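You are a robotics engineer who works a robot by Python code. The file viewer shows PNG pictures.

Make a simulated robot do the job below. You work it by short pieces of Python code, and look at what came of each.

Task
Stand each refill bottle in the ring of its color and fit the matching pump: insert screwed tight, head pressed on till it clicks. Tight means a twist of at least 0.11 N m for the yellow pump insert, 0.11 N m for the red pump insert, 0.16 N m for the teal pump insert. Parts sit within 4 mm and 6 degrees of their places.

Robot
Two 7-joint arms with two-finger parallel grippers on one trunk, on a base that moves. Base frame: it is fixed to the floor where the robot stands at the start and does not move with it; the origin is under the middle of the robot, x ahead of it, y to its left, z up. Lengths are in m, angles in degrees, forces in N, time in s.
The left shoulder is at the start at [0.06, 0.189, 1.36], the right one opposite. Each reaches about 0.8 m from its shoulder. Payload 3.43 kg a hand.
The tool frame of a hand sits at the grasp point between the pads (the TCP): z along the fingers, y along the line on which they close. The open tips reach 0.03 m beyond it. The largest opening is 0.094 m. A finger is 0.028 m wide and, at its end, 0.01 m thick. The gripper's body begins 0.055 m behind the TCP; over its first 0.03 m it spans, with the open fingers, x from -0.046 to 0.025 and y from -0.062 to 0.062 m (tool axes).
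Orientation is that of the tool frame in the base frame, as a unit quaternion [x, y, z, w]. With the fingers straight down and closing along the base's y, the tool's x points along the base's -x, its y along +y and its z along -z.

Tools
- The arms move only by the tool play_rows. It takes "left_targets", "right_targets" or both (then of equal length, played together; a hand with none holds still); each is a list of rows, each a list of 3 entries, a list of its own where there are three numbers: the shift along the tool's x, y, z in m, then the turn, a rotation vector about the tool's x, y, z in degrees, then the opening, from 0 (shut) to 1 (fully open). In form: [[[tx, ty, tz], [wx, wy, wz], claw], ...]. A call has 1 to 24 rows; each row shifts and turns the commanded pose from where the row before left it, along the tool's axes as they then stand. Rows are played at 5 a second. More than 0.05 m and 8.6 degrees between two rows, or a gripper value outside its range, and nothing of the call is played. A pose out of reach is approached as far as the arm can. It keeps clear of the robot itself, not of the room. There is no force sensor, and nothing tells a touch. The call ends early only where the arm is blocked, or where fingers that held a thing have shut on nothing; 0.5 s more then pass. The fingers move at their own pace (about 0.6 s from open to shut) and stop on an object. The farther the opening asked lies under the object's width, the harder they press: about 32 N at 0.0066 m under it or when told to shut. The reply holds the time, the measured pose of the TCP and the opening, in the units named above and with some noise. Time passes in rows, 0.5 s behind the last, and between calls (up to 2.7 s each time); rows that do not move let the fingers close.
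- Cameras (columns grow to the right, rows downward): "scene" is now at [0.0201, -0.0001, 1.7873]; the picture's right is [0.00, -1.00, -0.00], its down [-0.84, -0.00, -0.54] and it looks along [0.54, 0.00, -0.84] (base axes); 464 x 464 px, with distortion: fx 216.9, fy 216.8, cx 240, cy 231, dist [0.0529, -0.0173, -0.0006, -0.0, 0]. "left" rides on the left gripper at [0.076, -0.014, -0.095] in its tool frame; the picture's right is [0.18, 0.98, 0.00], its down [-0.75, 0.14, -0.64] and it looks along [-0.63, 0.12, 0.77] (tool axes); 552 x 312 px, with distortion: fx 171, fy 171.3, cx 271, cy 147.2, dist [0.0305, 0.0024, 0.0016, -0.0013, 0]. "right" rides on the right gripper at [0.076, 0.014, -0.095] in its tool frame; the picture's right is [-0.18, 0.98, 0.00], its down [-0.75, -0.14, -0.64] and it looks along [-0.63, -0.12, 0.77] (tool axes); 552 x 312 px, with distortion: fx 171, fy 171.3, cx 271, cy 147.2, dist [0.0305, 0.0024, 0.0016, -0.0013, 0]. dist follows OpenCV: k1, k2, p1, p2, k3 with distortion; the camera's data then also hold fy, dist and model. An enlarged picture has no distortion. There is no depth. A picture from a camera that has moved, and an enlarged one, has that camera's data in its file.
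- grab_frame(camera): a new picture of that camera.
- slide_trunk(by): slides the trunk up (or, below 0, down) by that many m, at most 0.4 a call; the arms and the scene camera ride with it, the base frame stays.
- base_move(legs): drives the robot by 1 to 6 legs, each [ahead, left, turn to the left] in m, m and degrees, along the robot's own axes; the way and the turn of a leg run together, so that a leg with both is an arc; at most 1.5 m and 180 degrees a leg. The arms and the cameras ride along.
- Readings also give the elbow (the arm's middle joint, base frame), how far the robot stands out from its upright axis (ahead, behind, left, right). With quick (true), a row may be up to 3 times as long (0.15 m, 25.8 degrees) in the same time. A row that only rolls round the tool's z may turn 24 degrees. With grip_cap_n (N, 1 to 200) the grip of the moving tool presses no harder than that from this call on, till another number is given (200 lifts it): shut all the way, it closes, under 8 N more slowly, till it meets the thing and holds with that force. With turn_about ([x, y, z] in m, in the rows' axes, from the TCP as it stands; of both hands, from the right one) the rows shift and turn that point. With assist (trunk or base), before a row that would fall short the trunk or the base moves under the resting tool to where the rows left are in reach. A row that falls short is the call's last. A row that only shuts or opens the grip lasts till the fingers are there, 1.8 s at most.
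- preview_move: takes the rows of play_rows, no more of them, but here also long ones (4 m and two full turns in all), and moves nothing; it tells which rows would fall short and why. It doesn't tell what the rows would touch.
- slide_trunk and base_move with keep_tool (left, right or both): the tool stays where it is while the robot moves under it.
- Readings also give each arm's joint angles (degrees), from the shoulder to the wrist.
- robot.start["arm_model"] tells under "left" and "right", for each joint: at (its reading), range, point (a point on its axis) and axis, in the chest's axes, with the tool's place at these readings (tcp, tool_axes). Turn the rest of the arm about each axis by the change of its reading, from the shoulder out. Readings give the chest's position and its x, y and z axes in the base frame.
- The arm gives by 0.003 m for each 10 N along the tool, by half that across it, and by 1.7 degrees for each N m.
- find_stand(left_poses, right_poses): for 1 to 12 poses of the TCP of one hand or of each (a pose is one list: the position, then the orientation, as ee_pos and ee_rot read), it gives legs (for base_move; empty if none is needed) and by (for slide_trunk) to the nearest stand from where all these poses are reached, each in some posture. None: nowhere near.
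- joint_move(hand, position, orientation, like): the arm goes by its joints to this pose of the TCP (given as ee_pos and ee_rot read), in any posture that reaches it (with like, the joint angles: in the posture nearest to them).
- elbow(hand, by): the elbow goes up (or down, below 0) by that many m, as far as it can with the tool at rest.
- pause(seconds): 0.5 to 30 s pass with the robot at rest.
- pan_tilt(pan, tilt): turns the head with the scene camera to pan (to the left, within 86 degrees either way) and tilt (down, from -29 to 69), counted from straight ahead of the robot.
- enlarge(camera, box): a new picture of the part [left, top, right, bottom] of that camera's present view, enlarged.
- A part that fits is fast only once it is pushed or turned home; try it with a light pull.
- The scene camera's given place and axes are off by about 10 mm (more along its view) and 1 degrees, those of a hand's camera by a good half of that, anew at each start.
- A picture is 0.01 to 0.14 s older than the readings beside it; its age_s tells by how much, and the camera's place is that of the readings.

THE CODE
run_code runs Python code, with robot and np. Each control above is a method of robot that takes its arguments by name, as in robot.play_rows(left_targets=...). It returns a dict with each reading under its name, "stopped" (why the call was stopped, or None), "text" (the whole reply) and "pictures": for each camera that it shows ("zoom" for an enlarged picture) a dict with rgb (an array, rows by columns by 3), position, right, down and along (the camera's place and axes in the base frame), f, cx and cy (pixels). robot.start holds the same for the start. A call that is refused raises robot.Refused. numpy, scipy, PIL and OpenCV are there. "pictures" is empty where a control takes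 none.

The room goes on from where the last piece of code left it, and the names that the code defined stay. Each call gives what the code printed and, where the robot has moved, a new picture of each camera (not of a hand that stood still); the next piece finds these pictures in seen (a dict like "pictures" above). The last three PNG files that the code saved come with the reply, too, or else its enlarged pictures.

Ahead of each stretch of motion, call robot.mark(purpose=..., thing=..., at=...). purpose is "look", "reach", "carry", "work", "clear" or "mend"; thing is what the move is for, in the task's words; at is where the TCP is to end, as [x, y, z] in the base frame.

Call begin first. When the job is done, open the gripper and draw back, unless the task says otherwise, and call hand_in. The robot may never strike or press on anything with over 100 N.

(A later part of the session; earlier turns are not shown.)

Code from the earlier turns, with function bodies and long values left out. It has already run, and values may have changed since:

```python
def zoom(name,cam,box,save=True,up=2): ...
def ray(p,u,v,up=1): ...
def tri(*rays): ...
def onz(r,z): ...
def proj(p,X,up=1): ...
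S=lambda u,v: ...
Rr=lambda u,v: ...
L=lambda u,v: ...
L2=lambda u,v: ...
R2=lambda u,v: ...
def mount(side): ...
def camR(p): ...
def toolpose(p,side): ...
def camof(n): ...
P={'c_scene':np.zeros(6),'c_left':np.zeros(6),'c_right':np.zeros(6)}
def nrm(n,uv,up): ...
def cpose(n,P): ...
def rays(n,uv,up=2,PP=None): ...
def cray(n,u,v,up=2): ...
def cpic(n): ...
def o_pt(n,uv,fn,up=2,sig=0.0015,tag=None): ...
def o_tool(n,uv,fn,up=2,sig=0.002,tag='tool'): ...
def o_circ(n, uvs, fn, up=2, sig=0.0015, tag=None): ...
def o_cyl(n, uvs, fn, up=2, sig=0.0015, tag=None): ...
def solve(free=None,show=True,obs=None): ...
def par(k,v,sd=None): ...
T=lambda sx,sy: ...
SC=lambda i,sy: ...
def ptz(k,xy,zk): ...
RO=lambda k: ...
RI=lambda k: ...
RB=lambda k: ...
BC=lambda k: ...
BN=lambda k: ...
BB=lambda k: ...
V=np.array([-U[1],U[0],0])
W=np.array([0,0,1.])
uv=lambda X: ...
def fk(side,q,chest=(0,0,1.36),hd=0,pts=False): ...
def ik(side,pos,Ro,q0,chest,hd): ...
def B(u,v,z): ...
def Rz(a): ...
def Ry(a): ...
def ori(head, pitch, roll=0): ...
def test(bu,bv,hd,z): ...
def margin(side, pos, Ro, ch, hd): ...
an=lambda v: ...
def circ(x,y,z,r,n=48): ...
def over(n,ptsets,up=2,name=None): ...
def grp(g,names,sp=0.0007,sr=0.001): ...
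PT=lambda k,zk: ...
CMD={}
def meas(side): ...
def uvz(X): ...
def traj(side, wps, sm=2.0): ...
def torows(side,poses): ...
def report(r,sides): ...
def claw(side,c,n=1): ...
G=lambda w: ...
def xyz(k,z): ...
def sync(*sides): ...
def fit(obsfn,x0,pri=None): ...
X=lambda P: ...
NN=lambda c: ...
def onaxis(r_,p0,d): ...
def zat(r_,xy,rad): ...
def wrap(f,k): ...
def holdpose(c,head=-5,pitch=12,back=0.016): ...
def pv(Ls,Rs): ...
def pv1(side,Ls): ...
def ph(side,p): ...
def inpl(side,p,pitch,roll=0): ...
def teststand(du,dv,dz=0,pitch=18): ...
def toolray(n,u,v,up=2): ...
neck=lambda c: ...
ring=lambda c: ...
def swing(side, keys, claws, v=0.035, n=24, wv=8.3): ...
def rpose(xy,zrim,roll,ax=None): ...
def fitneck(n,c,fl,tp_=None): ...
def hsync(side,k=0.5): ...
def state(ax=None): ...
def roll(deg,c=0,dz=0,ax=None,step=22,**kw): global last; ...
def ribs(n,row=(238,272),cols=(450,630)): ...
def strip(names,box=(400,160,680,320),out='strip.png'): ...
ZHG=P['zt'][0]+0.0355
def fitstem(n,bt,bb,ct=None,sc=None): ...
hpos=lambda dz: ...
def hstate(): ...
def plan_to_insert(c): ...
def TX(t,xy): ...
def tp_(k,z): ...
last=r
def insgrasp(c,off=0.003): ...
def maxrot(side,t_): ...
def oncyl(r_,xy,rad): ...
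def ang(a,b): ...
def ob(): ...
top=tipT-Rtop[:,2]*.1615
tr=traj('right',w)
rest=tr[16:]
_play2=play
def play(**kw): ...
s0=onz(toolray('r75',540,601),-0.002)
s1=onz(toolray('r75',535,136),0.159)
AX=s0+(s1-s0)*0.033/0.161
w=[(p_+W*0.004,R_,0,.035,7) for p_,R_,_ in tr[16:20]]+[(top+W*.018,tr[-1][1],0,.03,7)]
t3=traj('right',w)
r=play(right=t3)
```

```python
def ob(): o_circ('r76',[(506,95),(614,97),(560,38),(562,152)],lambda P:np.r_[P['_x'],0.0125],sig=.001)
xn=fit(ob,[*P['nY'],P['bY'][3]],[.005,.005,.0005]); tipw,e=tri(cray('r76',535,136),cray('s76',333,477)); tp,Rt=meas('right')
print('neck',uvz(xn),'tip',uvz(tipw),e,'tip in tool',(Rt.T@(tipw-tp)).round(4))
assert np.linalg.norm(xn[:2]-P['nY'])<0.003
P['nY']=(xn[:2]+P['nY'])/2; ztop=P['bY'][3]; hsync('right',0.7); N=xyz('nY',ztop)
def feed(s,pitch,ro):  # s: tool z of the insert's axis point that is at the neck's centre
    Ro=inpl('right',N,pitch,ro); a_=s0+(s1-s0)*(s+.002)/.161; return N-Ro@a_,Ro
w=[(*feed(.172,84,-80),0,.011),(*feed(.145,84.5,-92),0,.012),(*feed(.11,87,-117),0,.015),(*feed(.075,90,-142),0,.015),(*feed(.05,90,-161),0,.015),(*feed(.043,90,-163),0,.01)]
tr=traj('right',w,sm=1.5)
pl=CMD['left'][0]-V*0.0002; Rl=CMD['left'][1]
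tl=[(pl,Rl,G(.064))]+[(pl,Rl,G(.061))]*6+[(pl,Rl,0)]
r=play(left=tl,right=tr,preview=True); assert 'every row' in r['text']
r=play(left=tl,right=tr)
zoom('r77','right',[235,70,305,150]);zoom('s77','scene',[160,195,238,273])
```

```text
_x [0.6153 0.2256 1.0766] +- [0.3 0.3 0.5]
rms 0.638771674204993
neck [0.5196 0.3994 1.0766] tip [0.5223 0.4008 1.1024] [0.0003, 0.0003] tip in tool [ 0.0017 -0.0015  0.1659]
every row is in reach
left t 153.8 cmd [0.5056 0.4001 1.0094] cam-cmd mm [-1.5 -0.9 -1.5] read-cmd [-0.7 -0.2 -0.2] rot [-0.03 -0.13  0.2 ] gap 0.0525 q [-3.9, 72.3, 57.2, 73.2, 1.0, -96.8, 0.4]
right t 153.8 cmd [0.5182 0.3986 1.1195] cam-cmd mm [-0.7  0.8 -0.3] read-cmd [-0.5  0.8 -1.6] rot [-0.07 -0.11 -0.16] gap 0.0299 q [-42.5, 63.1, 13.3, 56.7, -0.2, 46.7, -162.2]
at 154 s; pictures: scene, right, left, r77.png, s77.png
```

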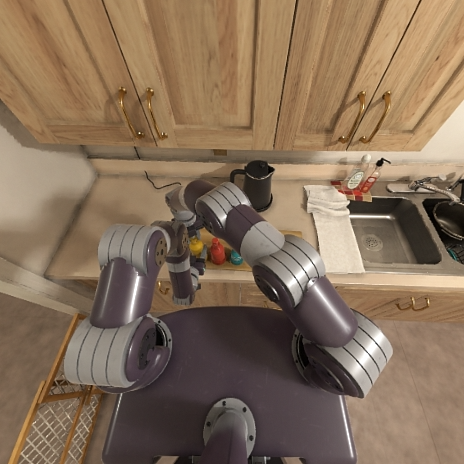

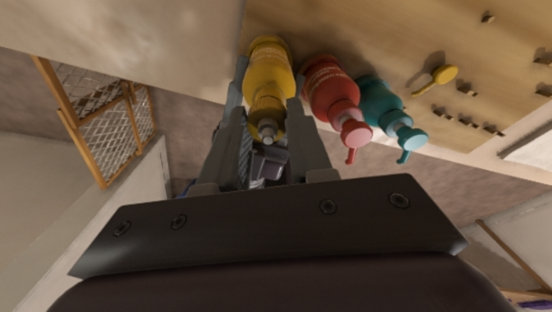

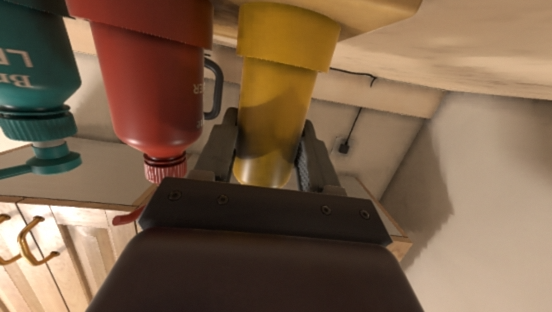

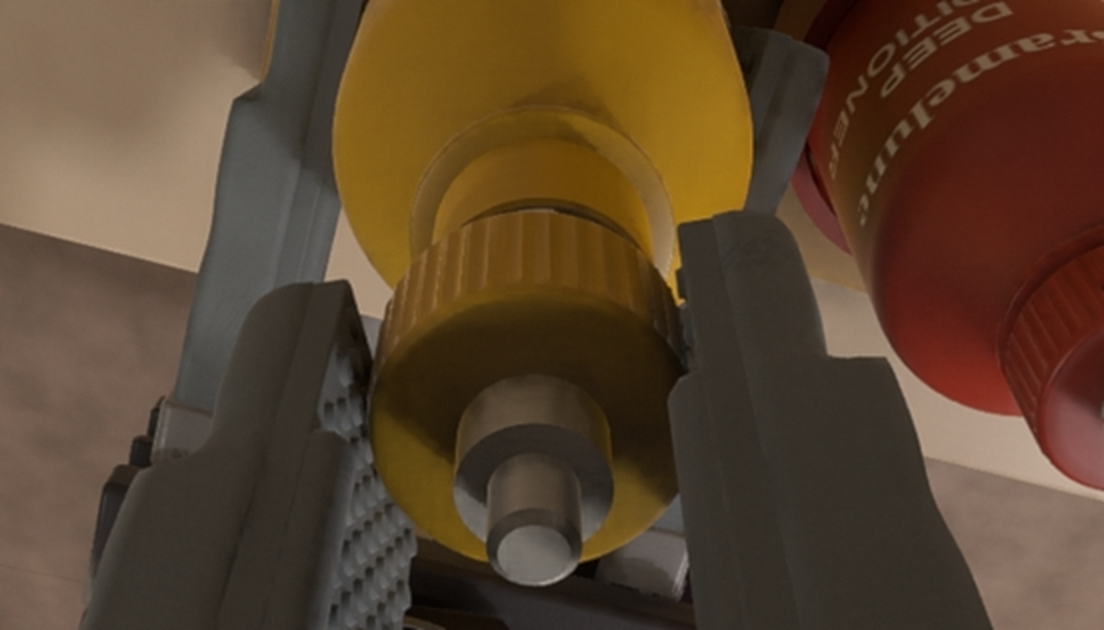

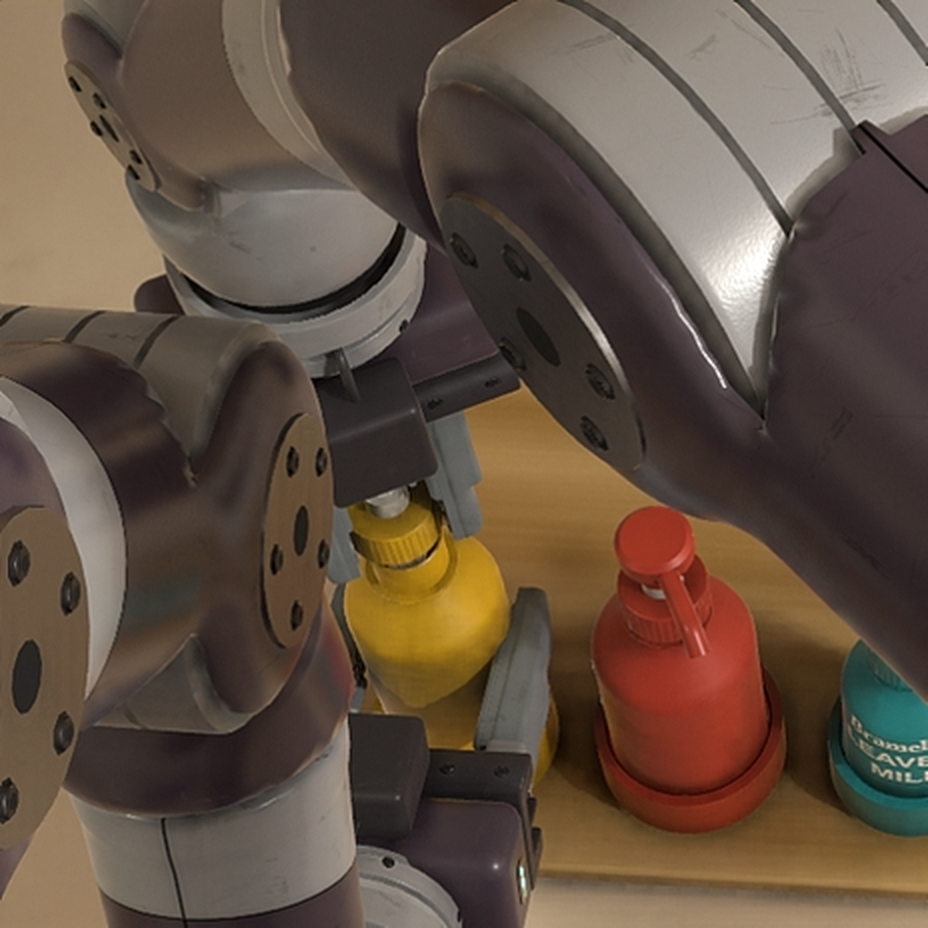

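```python
xn=fitneck('r77','Y',[(410,236),(675,232),(545,105),(450,141),(640,147)],[(545,197)])
tp,Rt=meas('right'); AX=np.array([0.002,0.0002,0.031]); e=Rt.T@(xn-tp)-AX; print('neck',uvz(xn),'neck-collar in tool',e.round(4))
assert np.linalg.norm(e[:2])<0.003
NXY=xn[:2].copy(); hsync('right')
tr=traj('right',[(*rpose(NXY,ztop+.004,-163),0,.005),(*rpose(NXY,ztop-.012,-163),0,.003)],sm=1)
r=play(right=tr); state(); report(r,['left'])
zoom('r78','right',[235,70,305,150])
print(pv1('right',[(*rpose(NXY,ztop-.013,a_),G(.042)) for a_ in range(-140,166,20)]))
```

```text
_x [0.6146 0.2255 1.0771] +- [0.3 0.1 0.7]
rms 0.6880302492615705
neck [0.5189 0.3991 1.0771] neck-collar in tool [-0.0009  0.0006  0.0111]
right t 155.6 cmd [0.5171 0.3984 1.0955] cam-cmd mm [1.7 0.4 5.1] read-cmd [ 1.5 -0.8  5.3] rot [-0.17 -0.22 -0.21] gap 0.0299 q [-42.4, 66.2, 13.1, 54.5, -0.4, 46.2, -162.1]
part - neck top, mm [ 1.8  0.3 -6.9]
left t 155.6 cmd [0.5056 0.4001 1.0094] cam-cmd mm [ 0.  -1.1 -0.8] read-cmd [-0.4  0.  -0.4] rot [-0.18  0.11  0.24] gap 0.0525 q [-3.7, 72.3, 57.0, 73.1, 0.8, -96.4, 0.5]
every row is in reach
at 156 s; pictures: scene, right, r78.png
```

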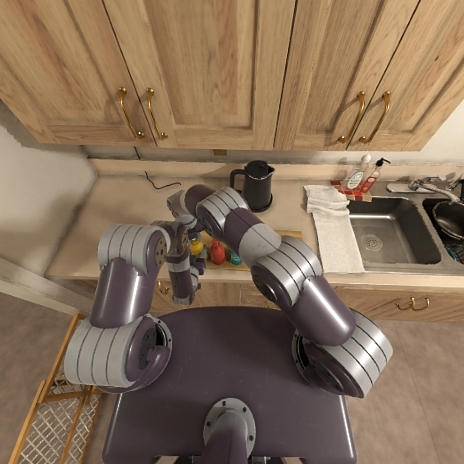

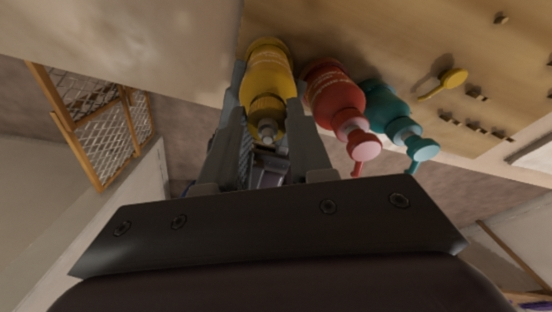

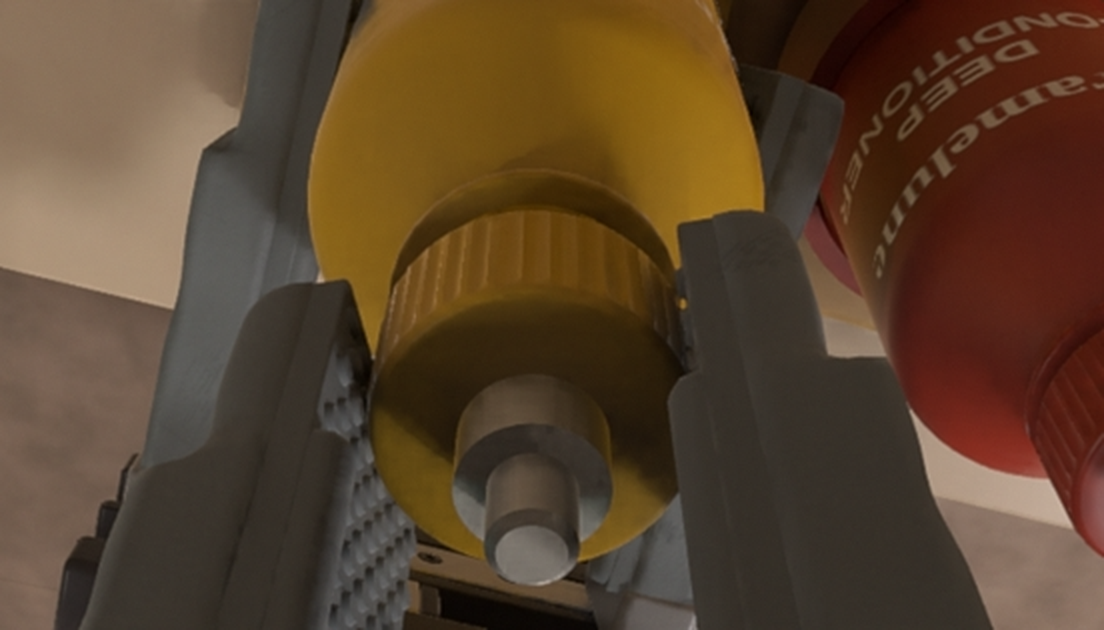

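```python
robot.mark(purpose='work',thing='yellow pump insert',at=CMD['right'][0].tolist())
AX=np.array([0.002,0,0.031])
r=roll(328,dz=-0.0005); assert 'out of reach' not in r['text']; state(); report(r,['left'])
zoom('r79','right',[235,70,305,150]); strip(['r78','r79'])
```

```text
right t 159.2 cmd [0.5178 0.3976 1.096 ] cam-cmd mm [ 1.3 -0.8  1.9] read-cmd [0.5 0.8 1.5] rot [-0.25 -0.26 -0.  ] gap 0.0299 q [-42.4, 65.5, 14.8, 53.7, -0.6, 45.7, 165.7]
part - neck top, mm [ 1.4 -0.7 -9.6]
left t 159.2 cmd [0.5056 0.4001 1.0094] cam-cmd mm [-0.2 -1.  -0.6] read-cmd [-0.6  0.1 -0.3] rot [-0.26  0.02  0.2 ] gap 0.0525 q [-3.7, 72.3, 57.1, 73.2, 0.7, -96.6, 0.5]
at 159 s; pictures: scene, right, r79.png, strip.png
```

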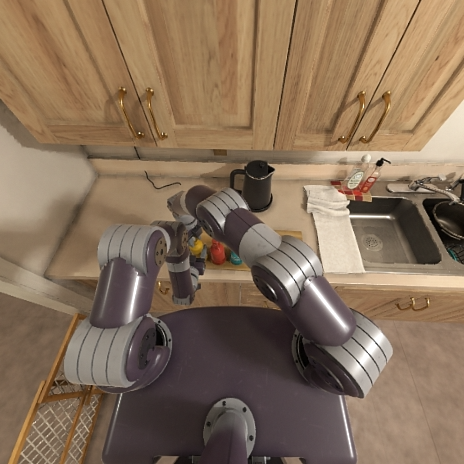

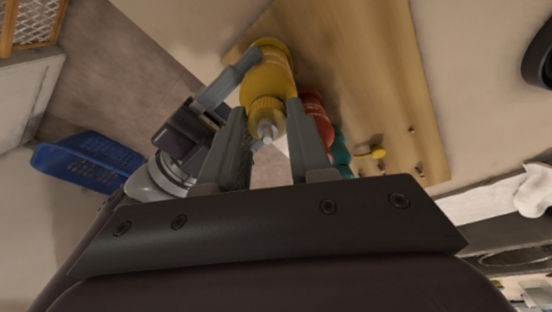

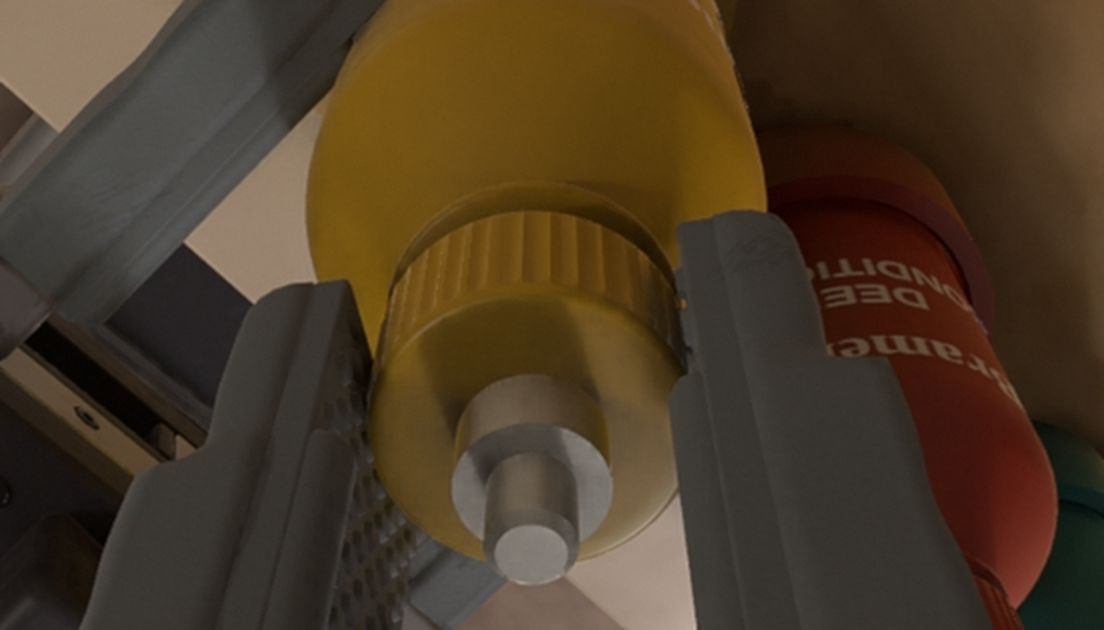

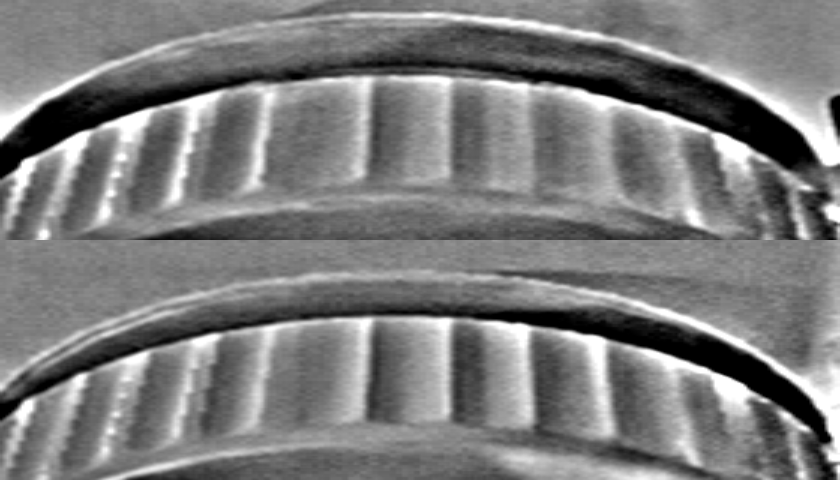

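```python
r=play(right=claw('right',G(.041))); assert r['right_finger_gap']>0.038
r=roll(-328,c=G(.041),step=23.5); assert 'out of reach' not in r['text']
r=play(right=claw('right',0),grip_cap_n=15)
state(); zoom('r80','right',[235,70,305,150]); report(r,['left'])
r=roll(230,dz=0.0018)
state(); report(r,['left'])
zoom('r81','right',[235,70,305,150]); strip(['r80','r81'])
```

```text
right t 160.4 cmd [0.5178 0.3976 1.096 ] cam-cmd mm [ 0.4 -0.7 -0.3] read-cmd [ 0.4  0.1 -0.9] rot [-0.3  -0.36 -0.01] gap 0.0408 q [-42.4, 65.6, 15.0, 53.8, -0.6, 45.3, 165.7]
right t 163.8 cmd [0.5171 0.3984 1.096 ] cam-cmd mm [ 1.1 -0.6 -1.5] read-cmd [ 0.8 -0.9 -1.4] rot [-0.2   0.12  0.27] gap 0.0408 q [-42.4, 65.5, 15.6, 53.0, -0.1, 45.8, -162.8]
right t 165.1 cmd [0.5171 0.3984 1.096 ] cam-cmd mm [ 1.4 -0.5 -1.4] read-cmd [ 1.1 -0.8 -1.3] rot [-0.21  0.05  0.24] gap 0.0298 q [-42.4, 65.6, 15.6, 52.9, -0.2, 45.8, -162.7]
part - neck top, mm [  1.3  -0.5 -12.9]
left t 165.1 cmd [0.5056 0.4001 1.0094] cam-cmd mm [-0.5 -1.  -0.4] read-cmd [-0.8 -0.2 -0.2] rot [-0.17 -0.24  0.26] gap 0.0525 q [-3.9, 72.4, 57.2, 73.1, 1.0, -96.9, 0.3]
right t 167.9 cmd [0.5207 0.3985 1.0942] cam-cmd mm [ 0.1 -0.6 -2.1] read-cmd [ 0.7 -0.2 -1.7] rot [-0.2  -0.05  0.54] gap 0.0303 q [-42.1, 66.4, 15.6, 51.4, -0.1, 46.6, 66.7]
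part - neck top, mm [  0.   -0.5 -15.4]
left t 167.9 cmd [0.5056 0.4001 1.0094] cam-cmd mm [-0.9 -0.2 -1.1] read-cmd [-0.5 -0.2 -0.3] rot [-0.07 -0.12 -0.53] gap 0.0525 q [-3.1, 72.3, 57.1, 73.2, -0.6, -96.8, -0.2]
at 168 s; pictures: scene, right, r80.png, r81.png, strip.png
```

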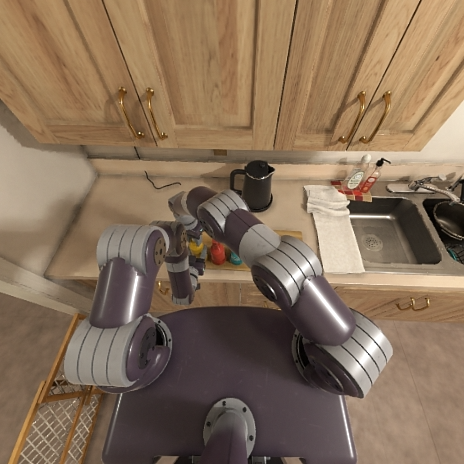

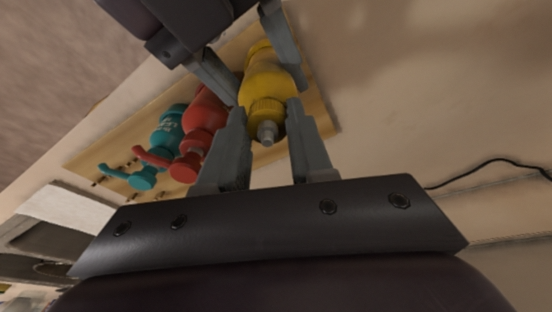

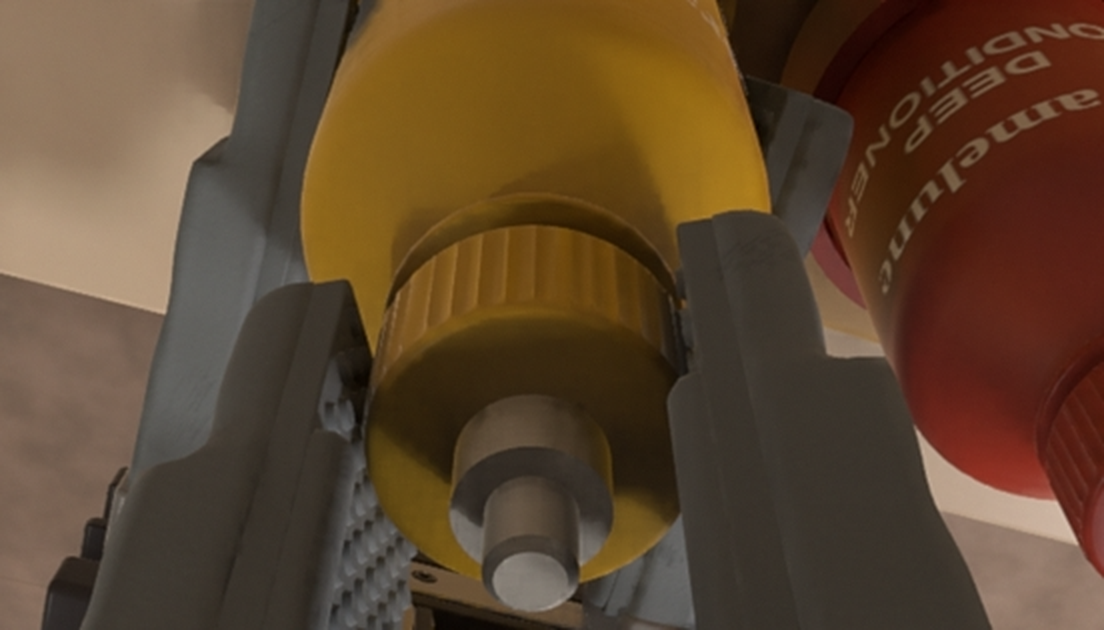

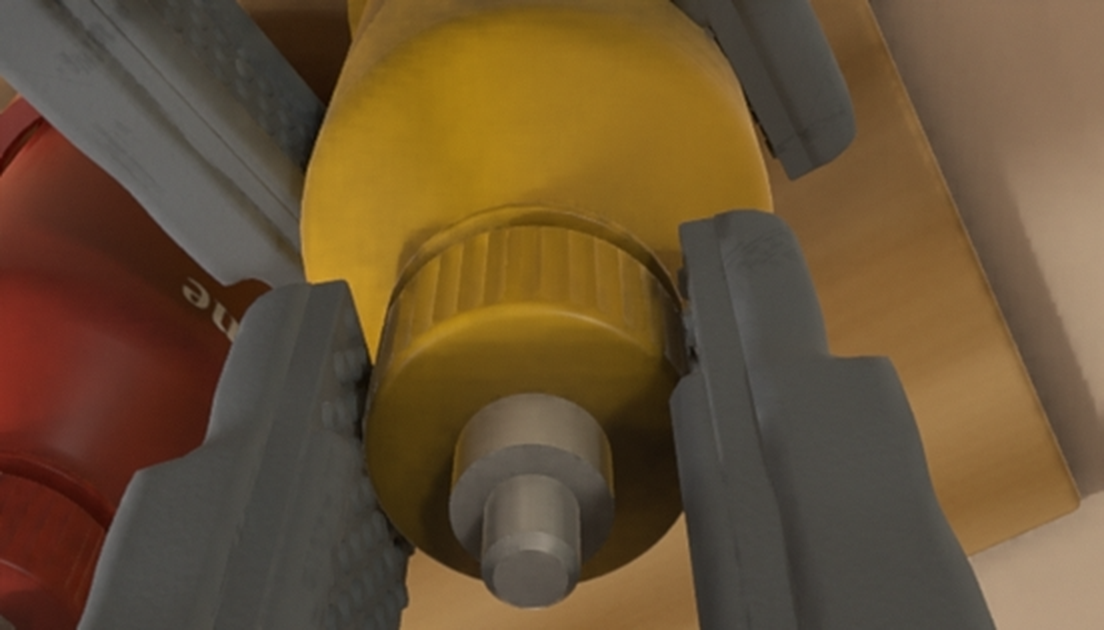

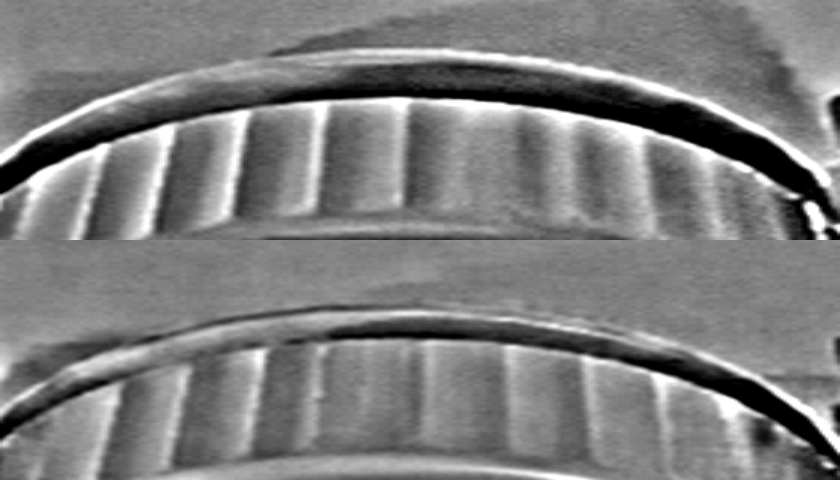

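```python
robot.mark(purpose='clear',thing='yellow pump insert',at=(CMD['right'][0]+W*.05).tolist())
r=play(right=claw('right',G(.042))); report(r,['left']); assert r['right_finger_gap']>0.038
zoom('r82','right',[235,70,305,150])
print('spout',ang(onz(cray('s74',135,245),P['zh'][0]),onz(cray('s74',96,345),0.935)))
Oh=ori(-6,90); hg=xyz('hY',ZHG); p0,R0=CMD['right']
tr=traj('right',[(p0+W*.057,R0,None,.018),(hg-V*.004+W*.17,Oh,None,.038),(hg-V*.002+W*.07,Oh,None,.034),(hg+W*.028,Oh,G(.04),.02)])
r=play(right=tr,preview=True); assert 'every row' in r['text']
robot.mark(purpose='reach',thing='yellow pump head',at=hg.tolist())
r=play(right=tr); report(r,['left'])
zoom('r83','right',[225,45,315,135]);zoom('s83','scene',[210,205,288,283])
```

```text
right t 168.4 cmd [0.5207 0.3985 1.0942] cam-cmd mm [ 0.3  0.2 -2.9] read-cmd [ 0.6 -0.1 -1.8] rot [-0.2  -0.36  0.08] gap 0.0422 q [-42.3, 66.2, 15.8, 51.7, -0.6, 46.1, 67.5]
left t 168.4 cmd [0.5056 0.4001 1.0094] cam-cmd mm [ 0.3 -0.8 -0.7] read-cmd [-0.6 -0.3 -0.3] rot [ 0.04 -0.02  0.24] gap 0.0525 q [-3.9, 72.3, 57.1, 73.2, 0.9, -96.7, 0.3]
spout (-21.6, np.float64(0.0405))
every row is in reach
right t 173.2 cmd [0.5734 0.1436 0.9882] cam-cmd mm [ 1.9 -1.2 -2.5] read-cmd [ 1.9  0.9 -1.8] rot [ 0.08 -0.11 -0.23] gap 0.0422 q [-12.5, 69.9, 22.3, 62.5, 0.2, 25.0, 19.1]
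left t 173.2 cmd [0.5056 0.4001 1.0094] cam-cmd mm [ 0.6 -1.1 -0.6] read-cmd [ 1.2 -1.3 -0.5] rot [ 0.19 -0.01  0.23] gap 0.0525 q [-3.8, 72.2, 57.2, 73.3, 0.9, -96.8, 0.1]
at 173 s; pictures: scene, right, r82.png, r83.png, s83.png
```

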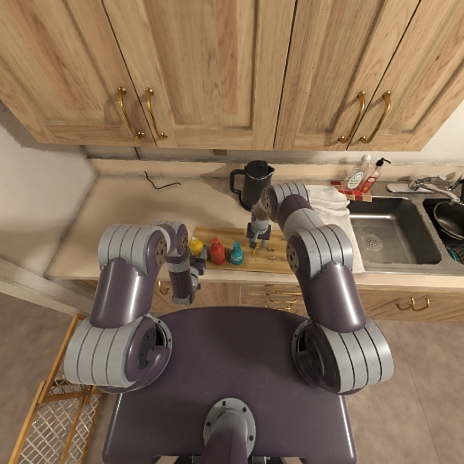

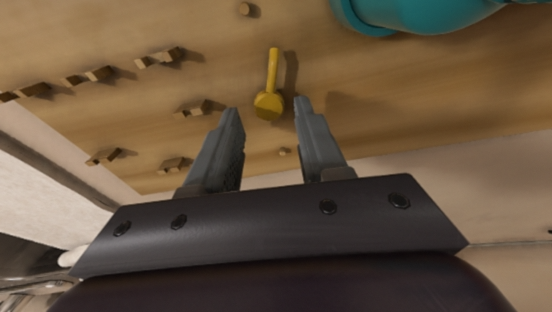

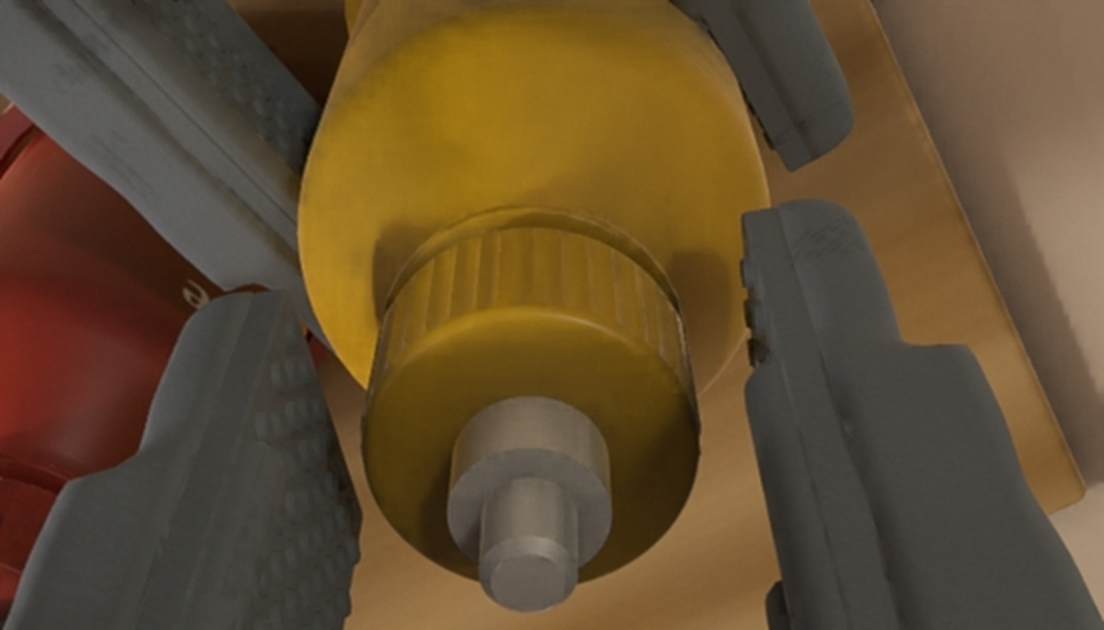

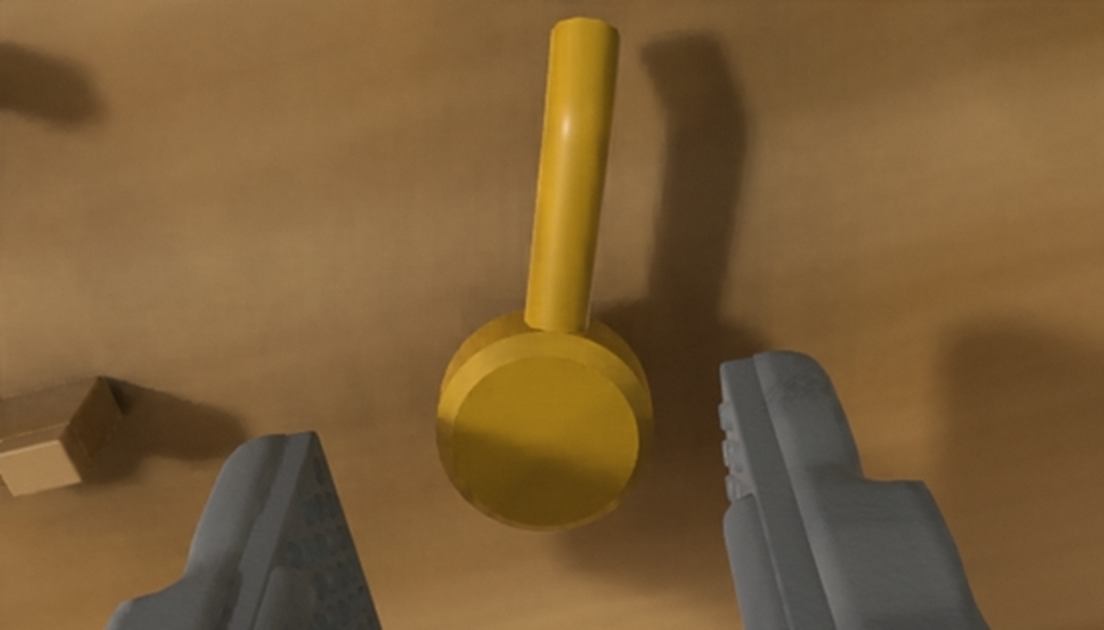

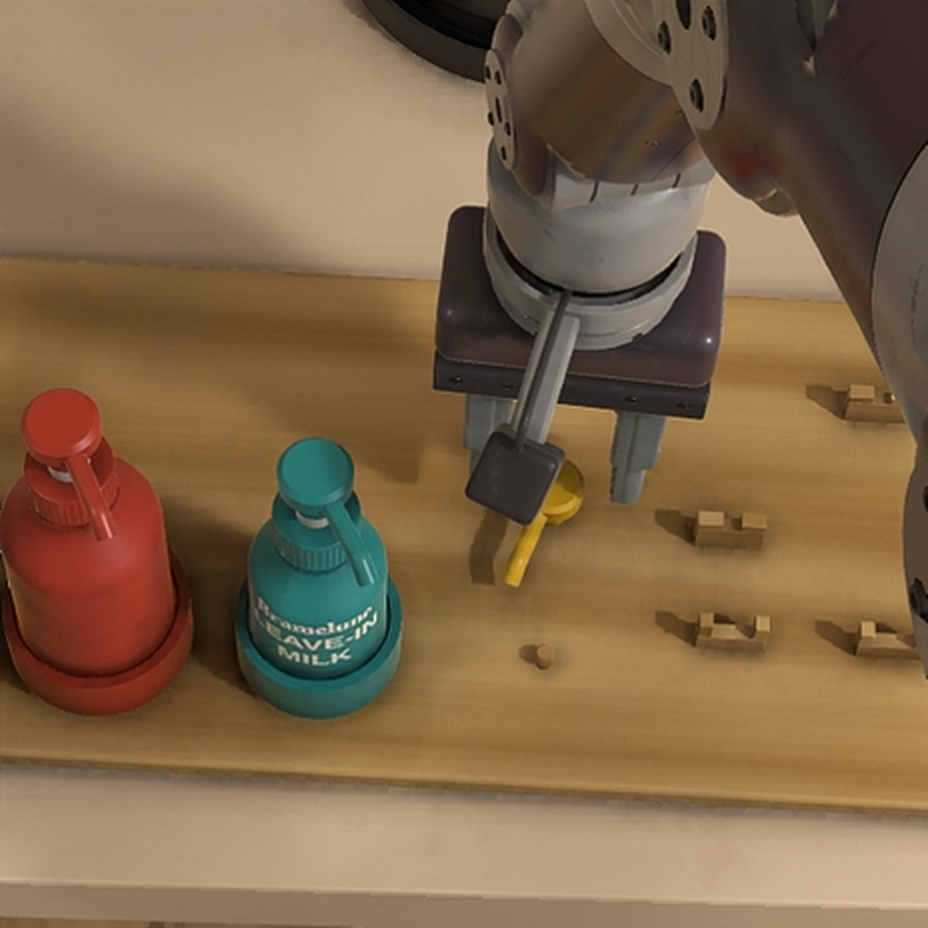

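```python
h=onz(cray('r83',545,440),P['zh'][0]); print('head',uvz(h),'model',uv(P['hY']))
zs=P['bY'][3]+0.0203
st=onz(cray('r82',527,579),zs); print('stem',uvz(st),'neck',uv(NXY))
hsync('right',0.8); hg=np.r_[h[:2],ZHG]
tr=traj('right',[(hg+W*.015,Oh,G(.038),.01),(hg,Oh,G(.036),.009)],sm=1.5)+[(hg,Oh,0)]
r=play(right=tr,grip_cap_n=200)
HG=meas('right')
zoom('r84','right',[235,60,305,155])
```

```text
head [0.5728 0.144  0.9453] model [0.5734 0.1436]
stem [0.5188 0.3997 1.0968] neck [0.5189 0.3991]
right t 175.1 cmd [0.5728 0.144  0.9602] cam-cmd mm [-1.9  1.1 -1.6] read-cmd [-0.8  1.3  0.1] rot [-0.01 -0.45 -0.19] gap 0.0242 q [-13.0, 74.4, 22.0, 59.3, -0.3, 23.8, 20.1]
at 175 s; pictures: scene, right, r84.png
```

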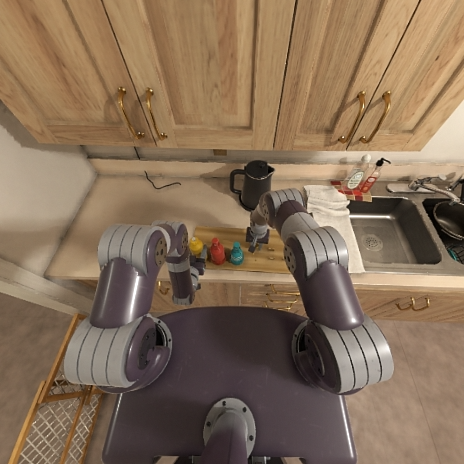

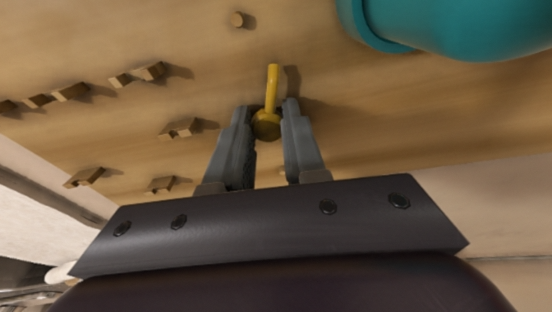

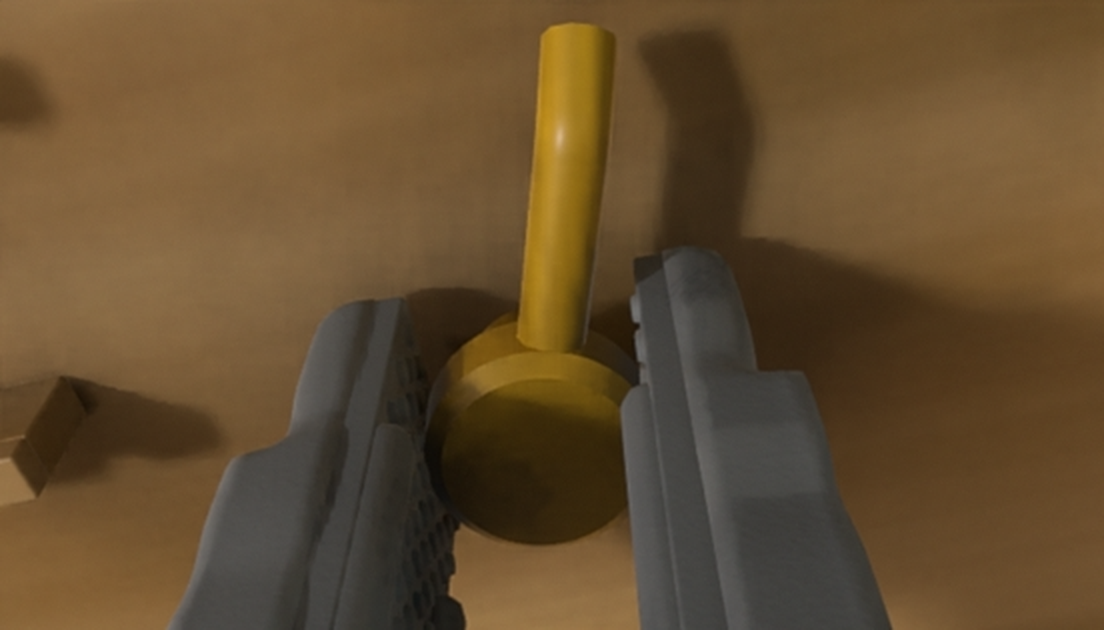

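```python
zt_=0.9594-P['zh'][0]; ht=onz(toolray('r84',540,461),zt_); print(ht)
HX=np.array([ht[0],0,zt_+0.0206])
SXY=(st[:2]+NXY)/2; Oh=ori(42,90); hsync('right')
hv=np.r_[SXY,zs+0.02]-Oh@HX; p0=CMD['right'][0]
tr=traj('right',[(p0+W*.022,None,0,.012),(p0+W*.08,None,0,.03),(np.r_[(p0+V*.03)[:2],1.15],ori(4,90),0,.036),(hv+W*.012,Oh,0,.034),(hv,None,0,.01)])
for a_ in tr: print(uvz(a_[0]))
r=play(right=tr,preview=True); assert 'every row' in r['text']
robot.mark(purpose='carry',thing='yellow pump head',at=(hv-W*.028).tolist())
r=play(right=tr); report(r,['left'])
zoom('r85','right',[235,60,305,155]);zoom('s85','scene',[160,195,238,273])
```

```text
[-0.0006  0.0001  0.0141]
[0.5718 0.1446 0.9625]
[0.5718 0.1446 0.9715]
[0.5718 0.1446 0.9895]
[0.5718 0.1447 1.0161]
[0.5718 0.1482 1.0478]
[0.5718 0.156  1.0816]
[0.5718 0.1654 1.1162]
[0.5697 0.1813 1.1419]
[0.5638 0.2083 1.152 ]
[0.556  0.2412 1.154 ]
[0.5481 0.2741 1.156 ]
[0.5403 0.3071 1.1579]
[0.5325 0.34   1.1599]
[0.5248 0.3724 1.1617]
[0.5197 0.3934 1.1594]
[0.5184 0.399  1.1541]
[0.5184 0.399  1.1515]
every row is in reach
right t 179.7 cmd [0.5184 0.399  1.1515] cam-cmd mm [-1.  -0.7  1.7] read-cmd [ 0.6 -0.1  1.5] rot [ 0.01 -0.2  -0.07] gap 0.0242 q [-42.5, 58.6, 12.8, 59.2, -0.2, 49.2, 1.4]
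left t 179.7 cmd [0.5056 0.4001 1.0094] cam-cmd mm [ 0.5 -0.9 -0.6] read-cmd [ 1.2 -1.  -0.6] rot [-0.   -0.01  0.23] gap 0.0525 q [-3.9, 72.2, 57.1, 73.2, 0.9, -96.7, 0.3]
at 180 s; pictures: scene, right, r85.png, s85.png
```

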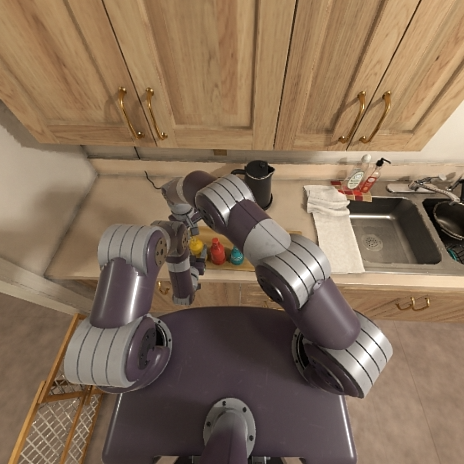

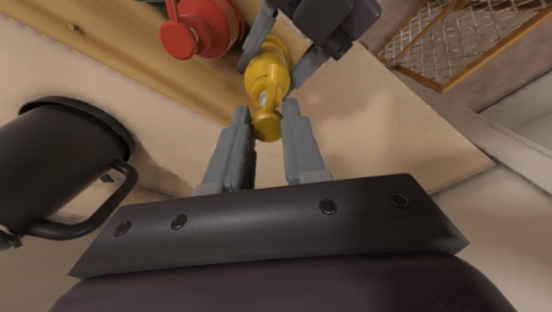

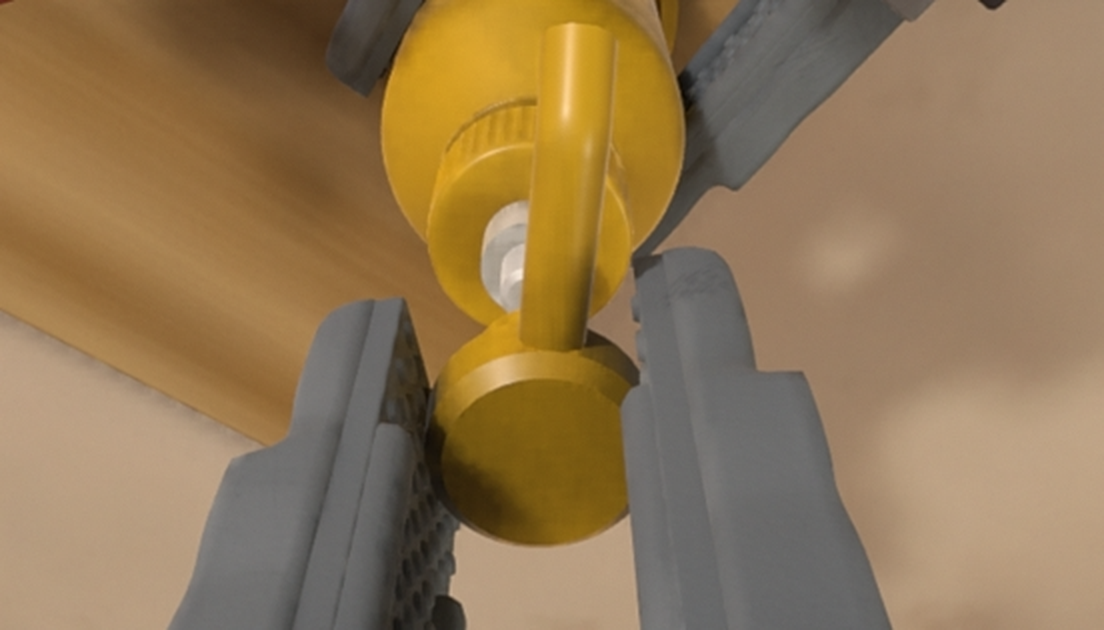

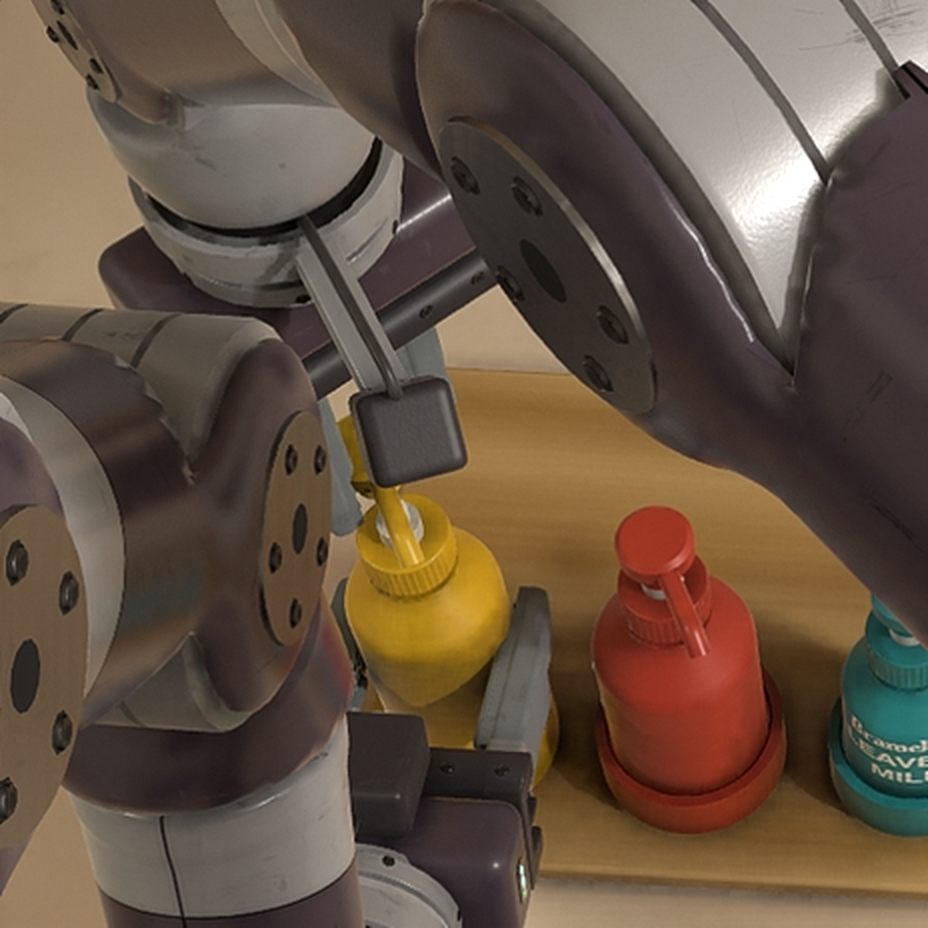

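```python
xs=fitstem('r85',[(481,268),(525,223),(497,302)],[(525,201)],[(427,235),(632,235),(480,321),(598,311)])
tp,Rt=meas('right'); e=Rt.T@(xs-tp)-HX; print('stem',uvz(xs),'stem-socket',e.round(4))
assert np.linalg.norm(e[:2])<0.003
hsync('right',0.6); SXY=xs[:2].copy(); zs=xs[2]
tr=traj('right',[(hpos(.005),Oh,0,.007),(hpos(-.004),Oh,0,.003)],sm=1)
r=play(right=tr); hstate()
zoom('r86','right',[235,60,305,155]);zoom('s86','scene',[160,195,238,273])
```

```text
_x [0.6155 0.2242 1.0971] +- [0.4 0.1 0.9]
rms 0.5016843253112185
stem [0.5202 0.3981 1.0971] stem-socket [-0.0012 -0.002   0.0214]
right t 181.2 cmd [0.5198 0.3977 1.1277] cam-cmd mm [-0.5  0.5  3. ] read-cmd [1.2 1.9 2.2] rot [-0.01 -0.09 -0.26] gap 0.0242 q [-42.3, 62.0, 12.8, 57.1, -0.2, 48.0, 1.2]
socket - stem tip, mm [-0.4  0.5 -1. ]
at 181 s; pictures: scene, right, r86.png, s86.png
```

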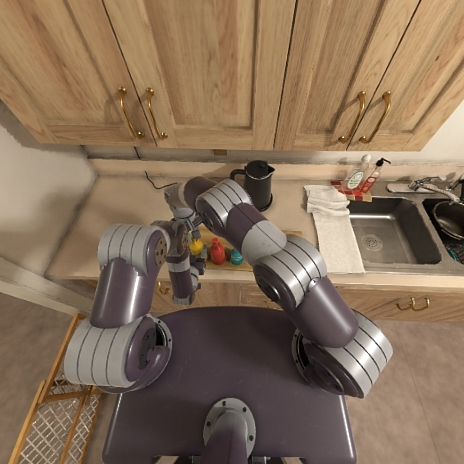

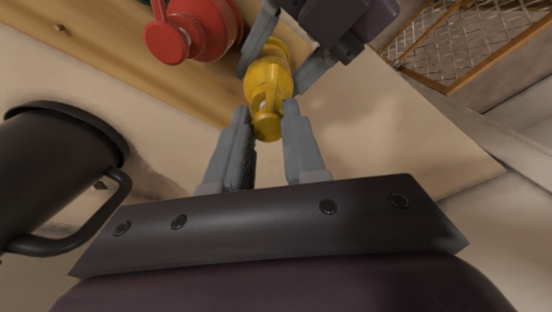

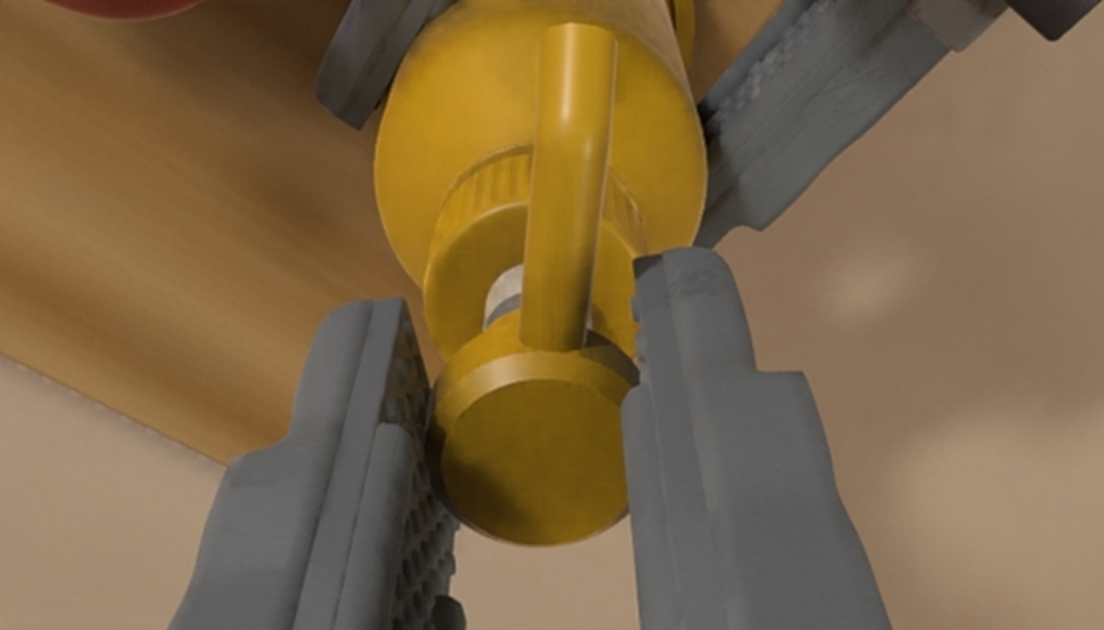

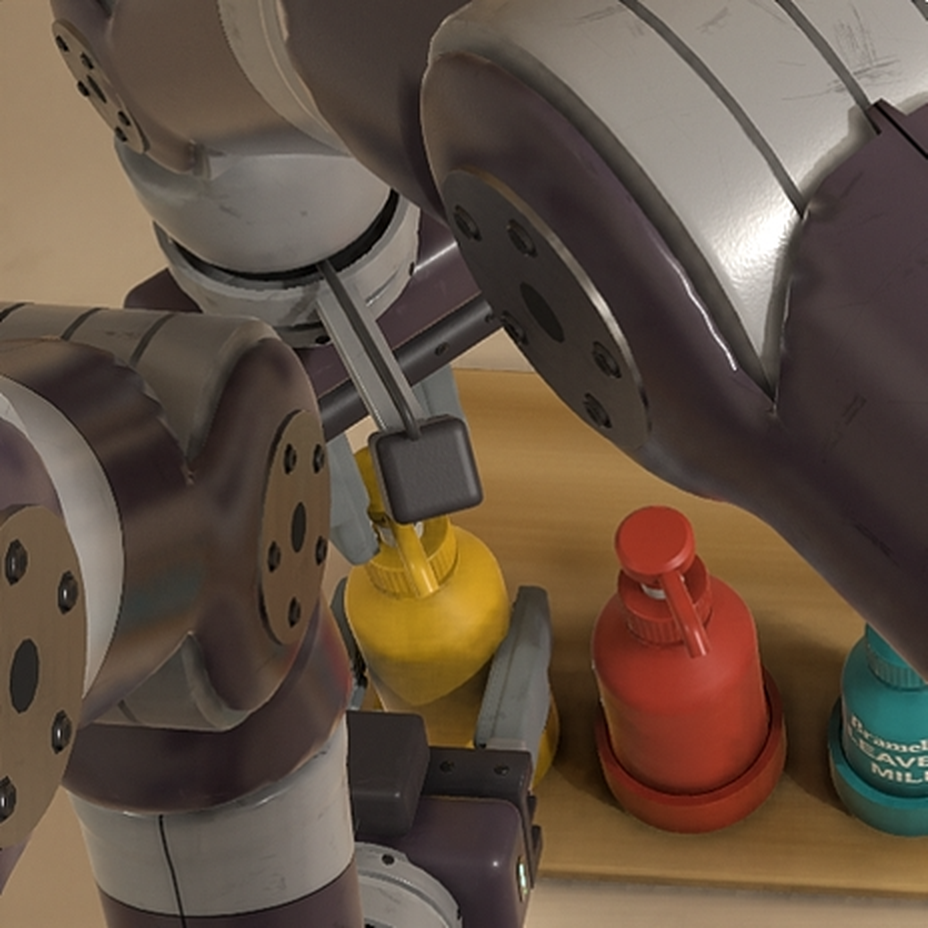

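```python
xs2=fitstem('r86',[(520,294),(490,317)],[(521,264),(494,282)],[(423,300)])
tp,Rt=meas('right'); e=(Rt.T@(xs2-tp))-HX; print('stem-socket in tool',e.round(4))
assert np.linalg.norm(e[:2])<0.0012
robot.mark(purpose='work',thing='yellow pump head',at=hpos(-.008).tolist())
r=play(right=traj('right',[(hpos(-.018),Oh,0,.003)],sm=0.5)); hstate(); report(r,['left'])
zoom('r87','right',[235,60,305,155])
```

```text
_x [0.616  0.2244 1.0973] +- [0.5 0.2 1. ]
rms 0.49139907359881646
stem-socket in tool [-0.0006 -0.0006 -0.0013]
right t 182.6 cmd [0.5198 0.3977 1.1137] cam-cmd mm [ 0.7  2.  11.3] read-cmd [ 1.5  1.8 10.4] rot [ 0.16 -0.25 -0.21] gap 0.0245 q [-42.1, 63.4, 12.7, 56.0, 0.0, 47.7, 0.9]
socket - stem tip, mm [ 0.9  2.1 -6.7]
left t 182.6 cmd [0.5056 0.4001 1.0094] cam-cmd mm [-0.3 -0.  -1.4] read-cmd [ 1.1  0.2 -0.5] rot [-0.25  0.16  0.28] gap 0.0525 q [-3.6, 72.3, 56.8, 73.1, 0.7, -96.0, 0.5]
at 183 s; pictures: scene, right, r87.png
```

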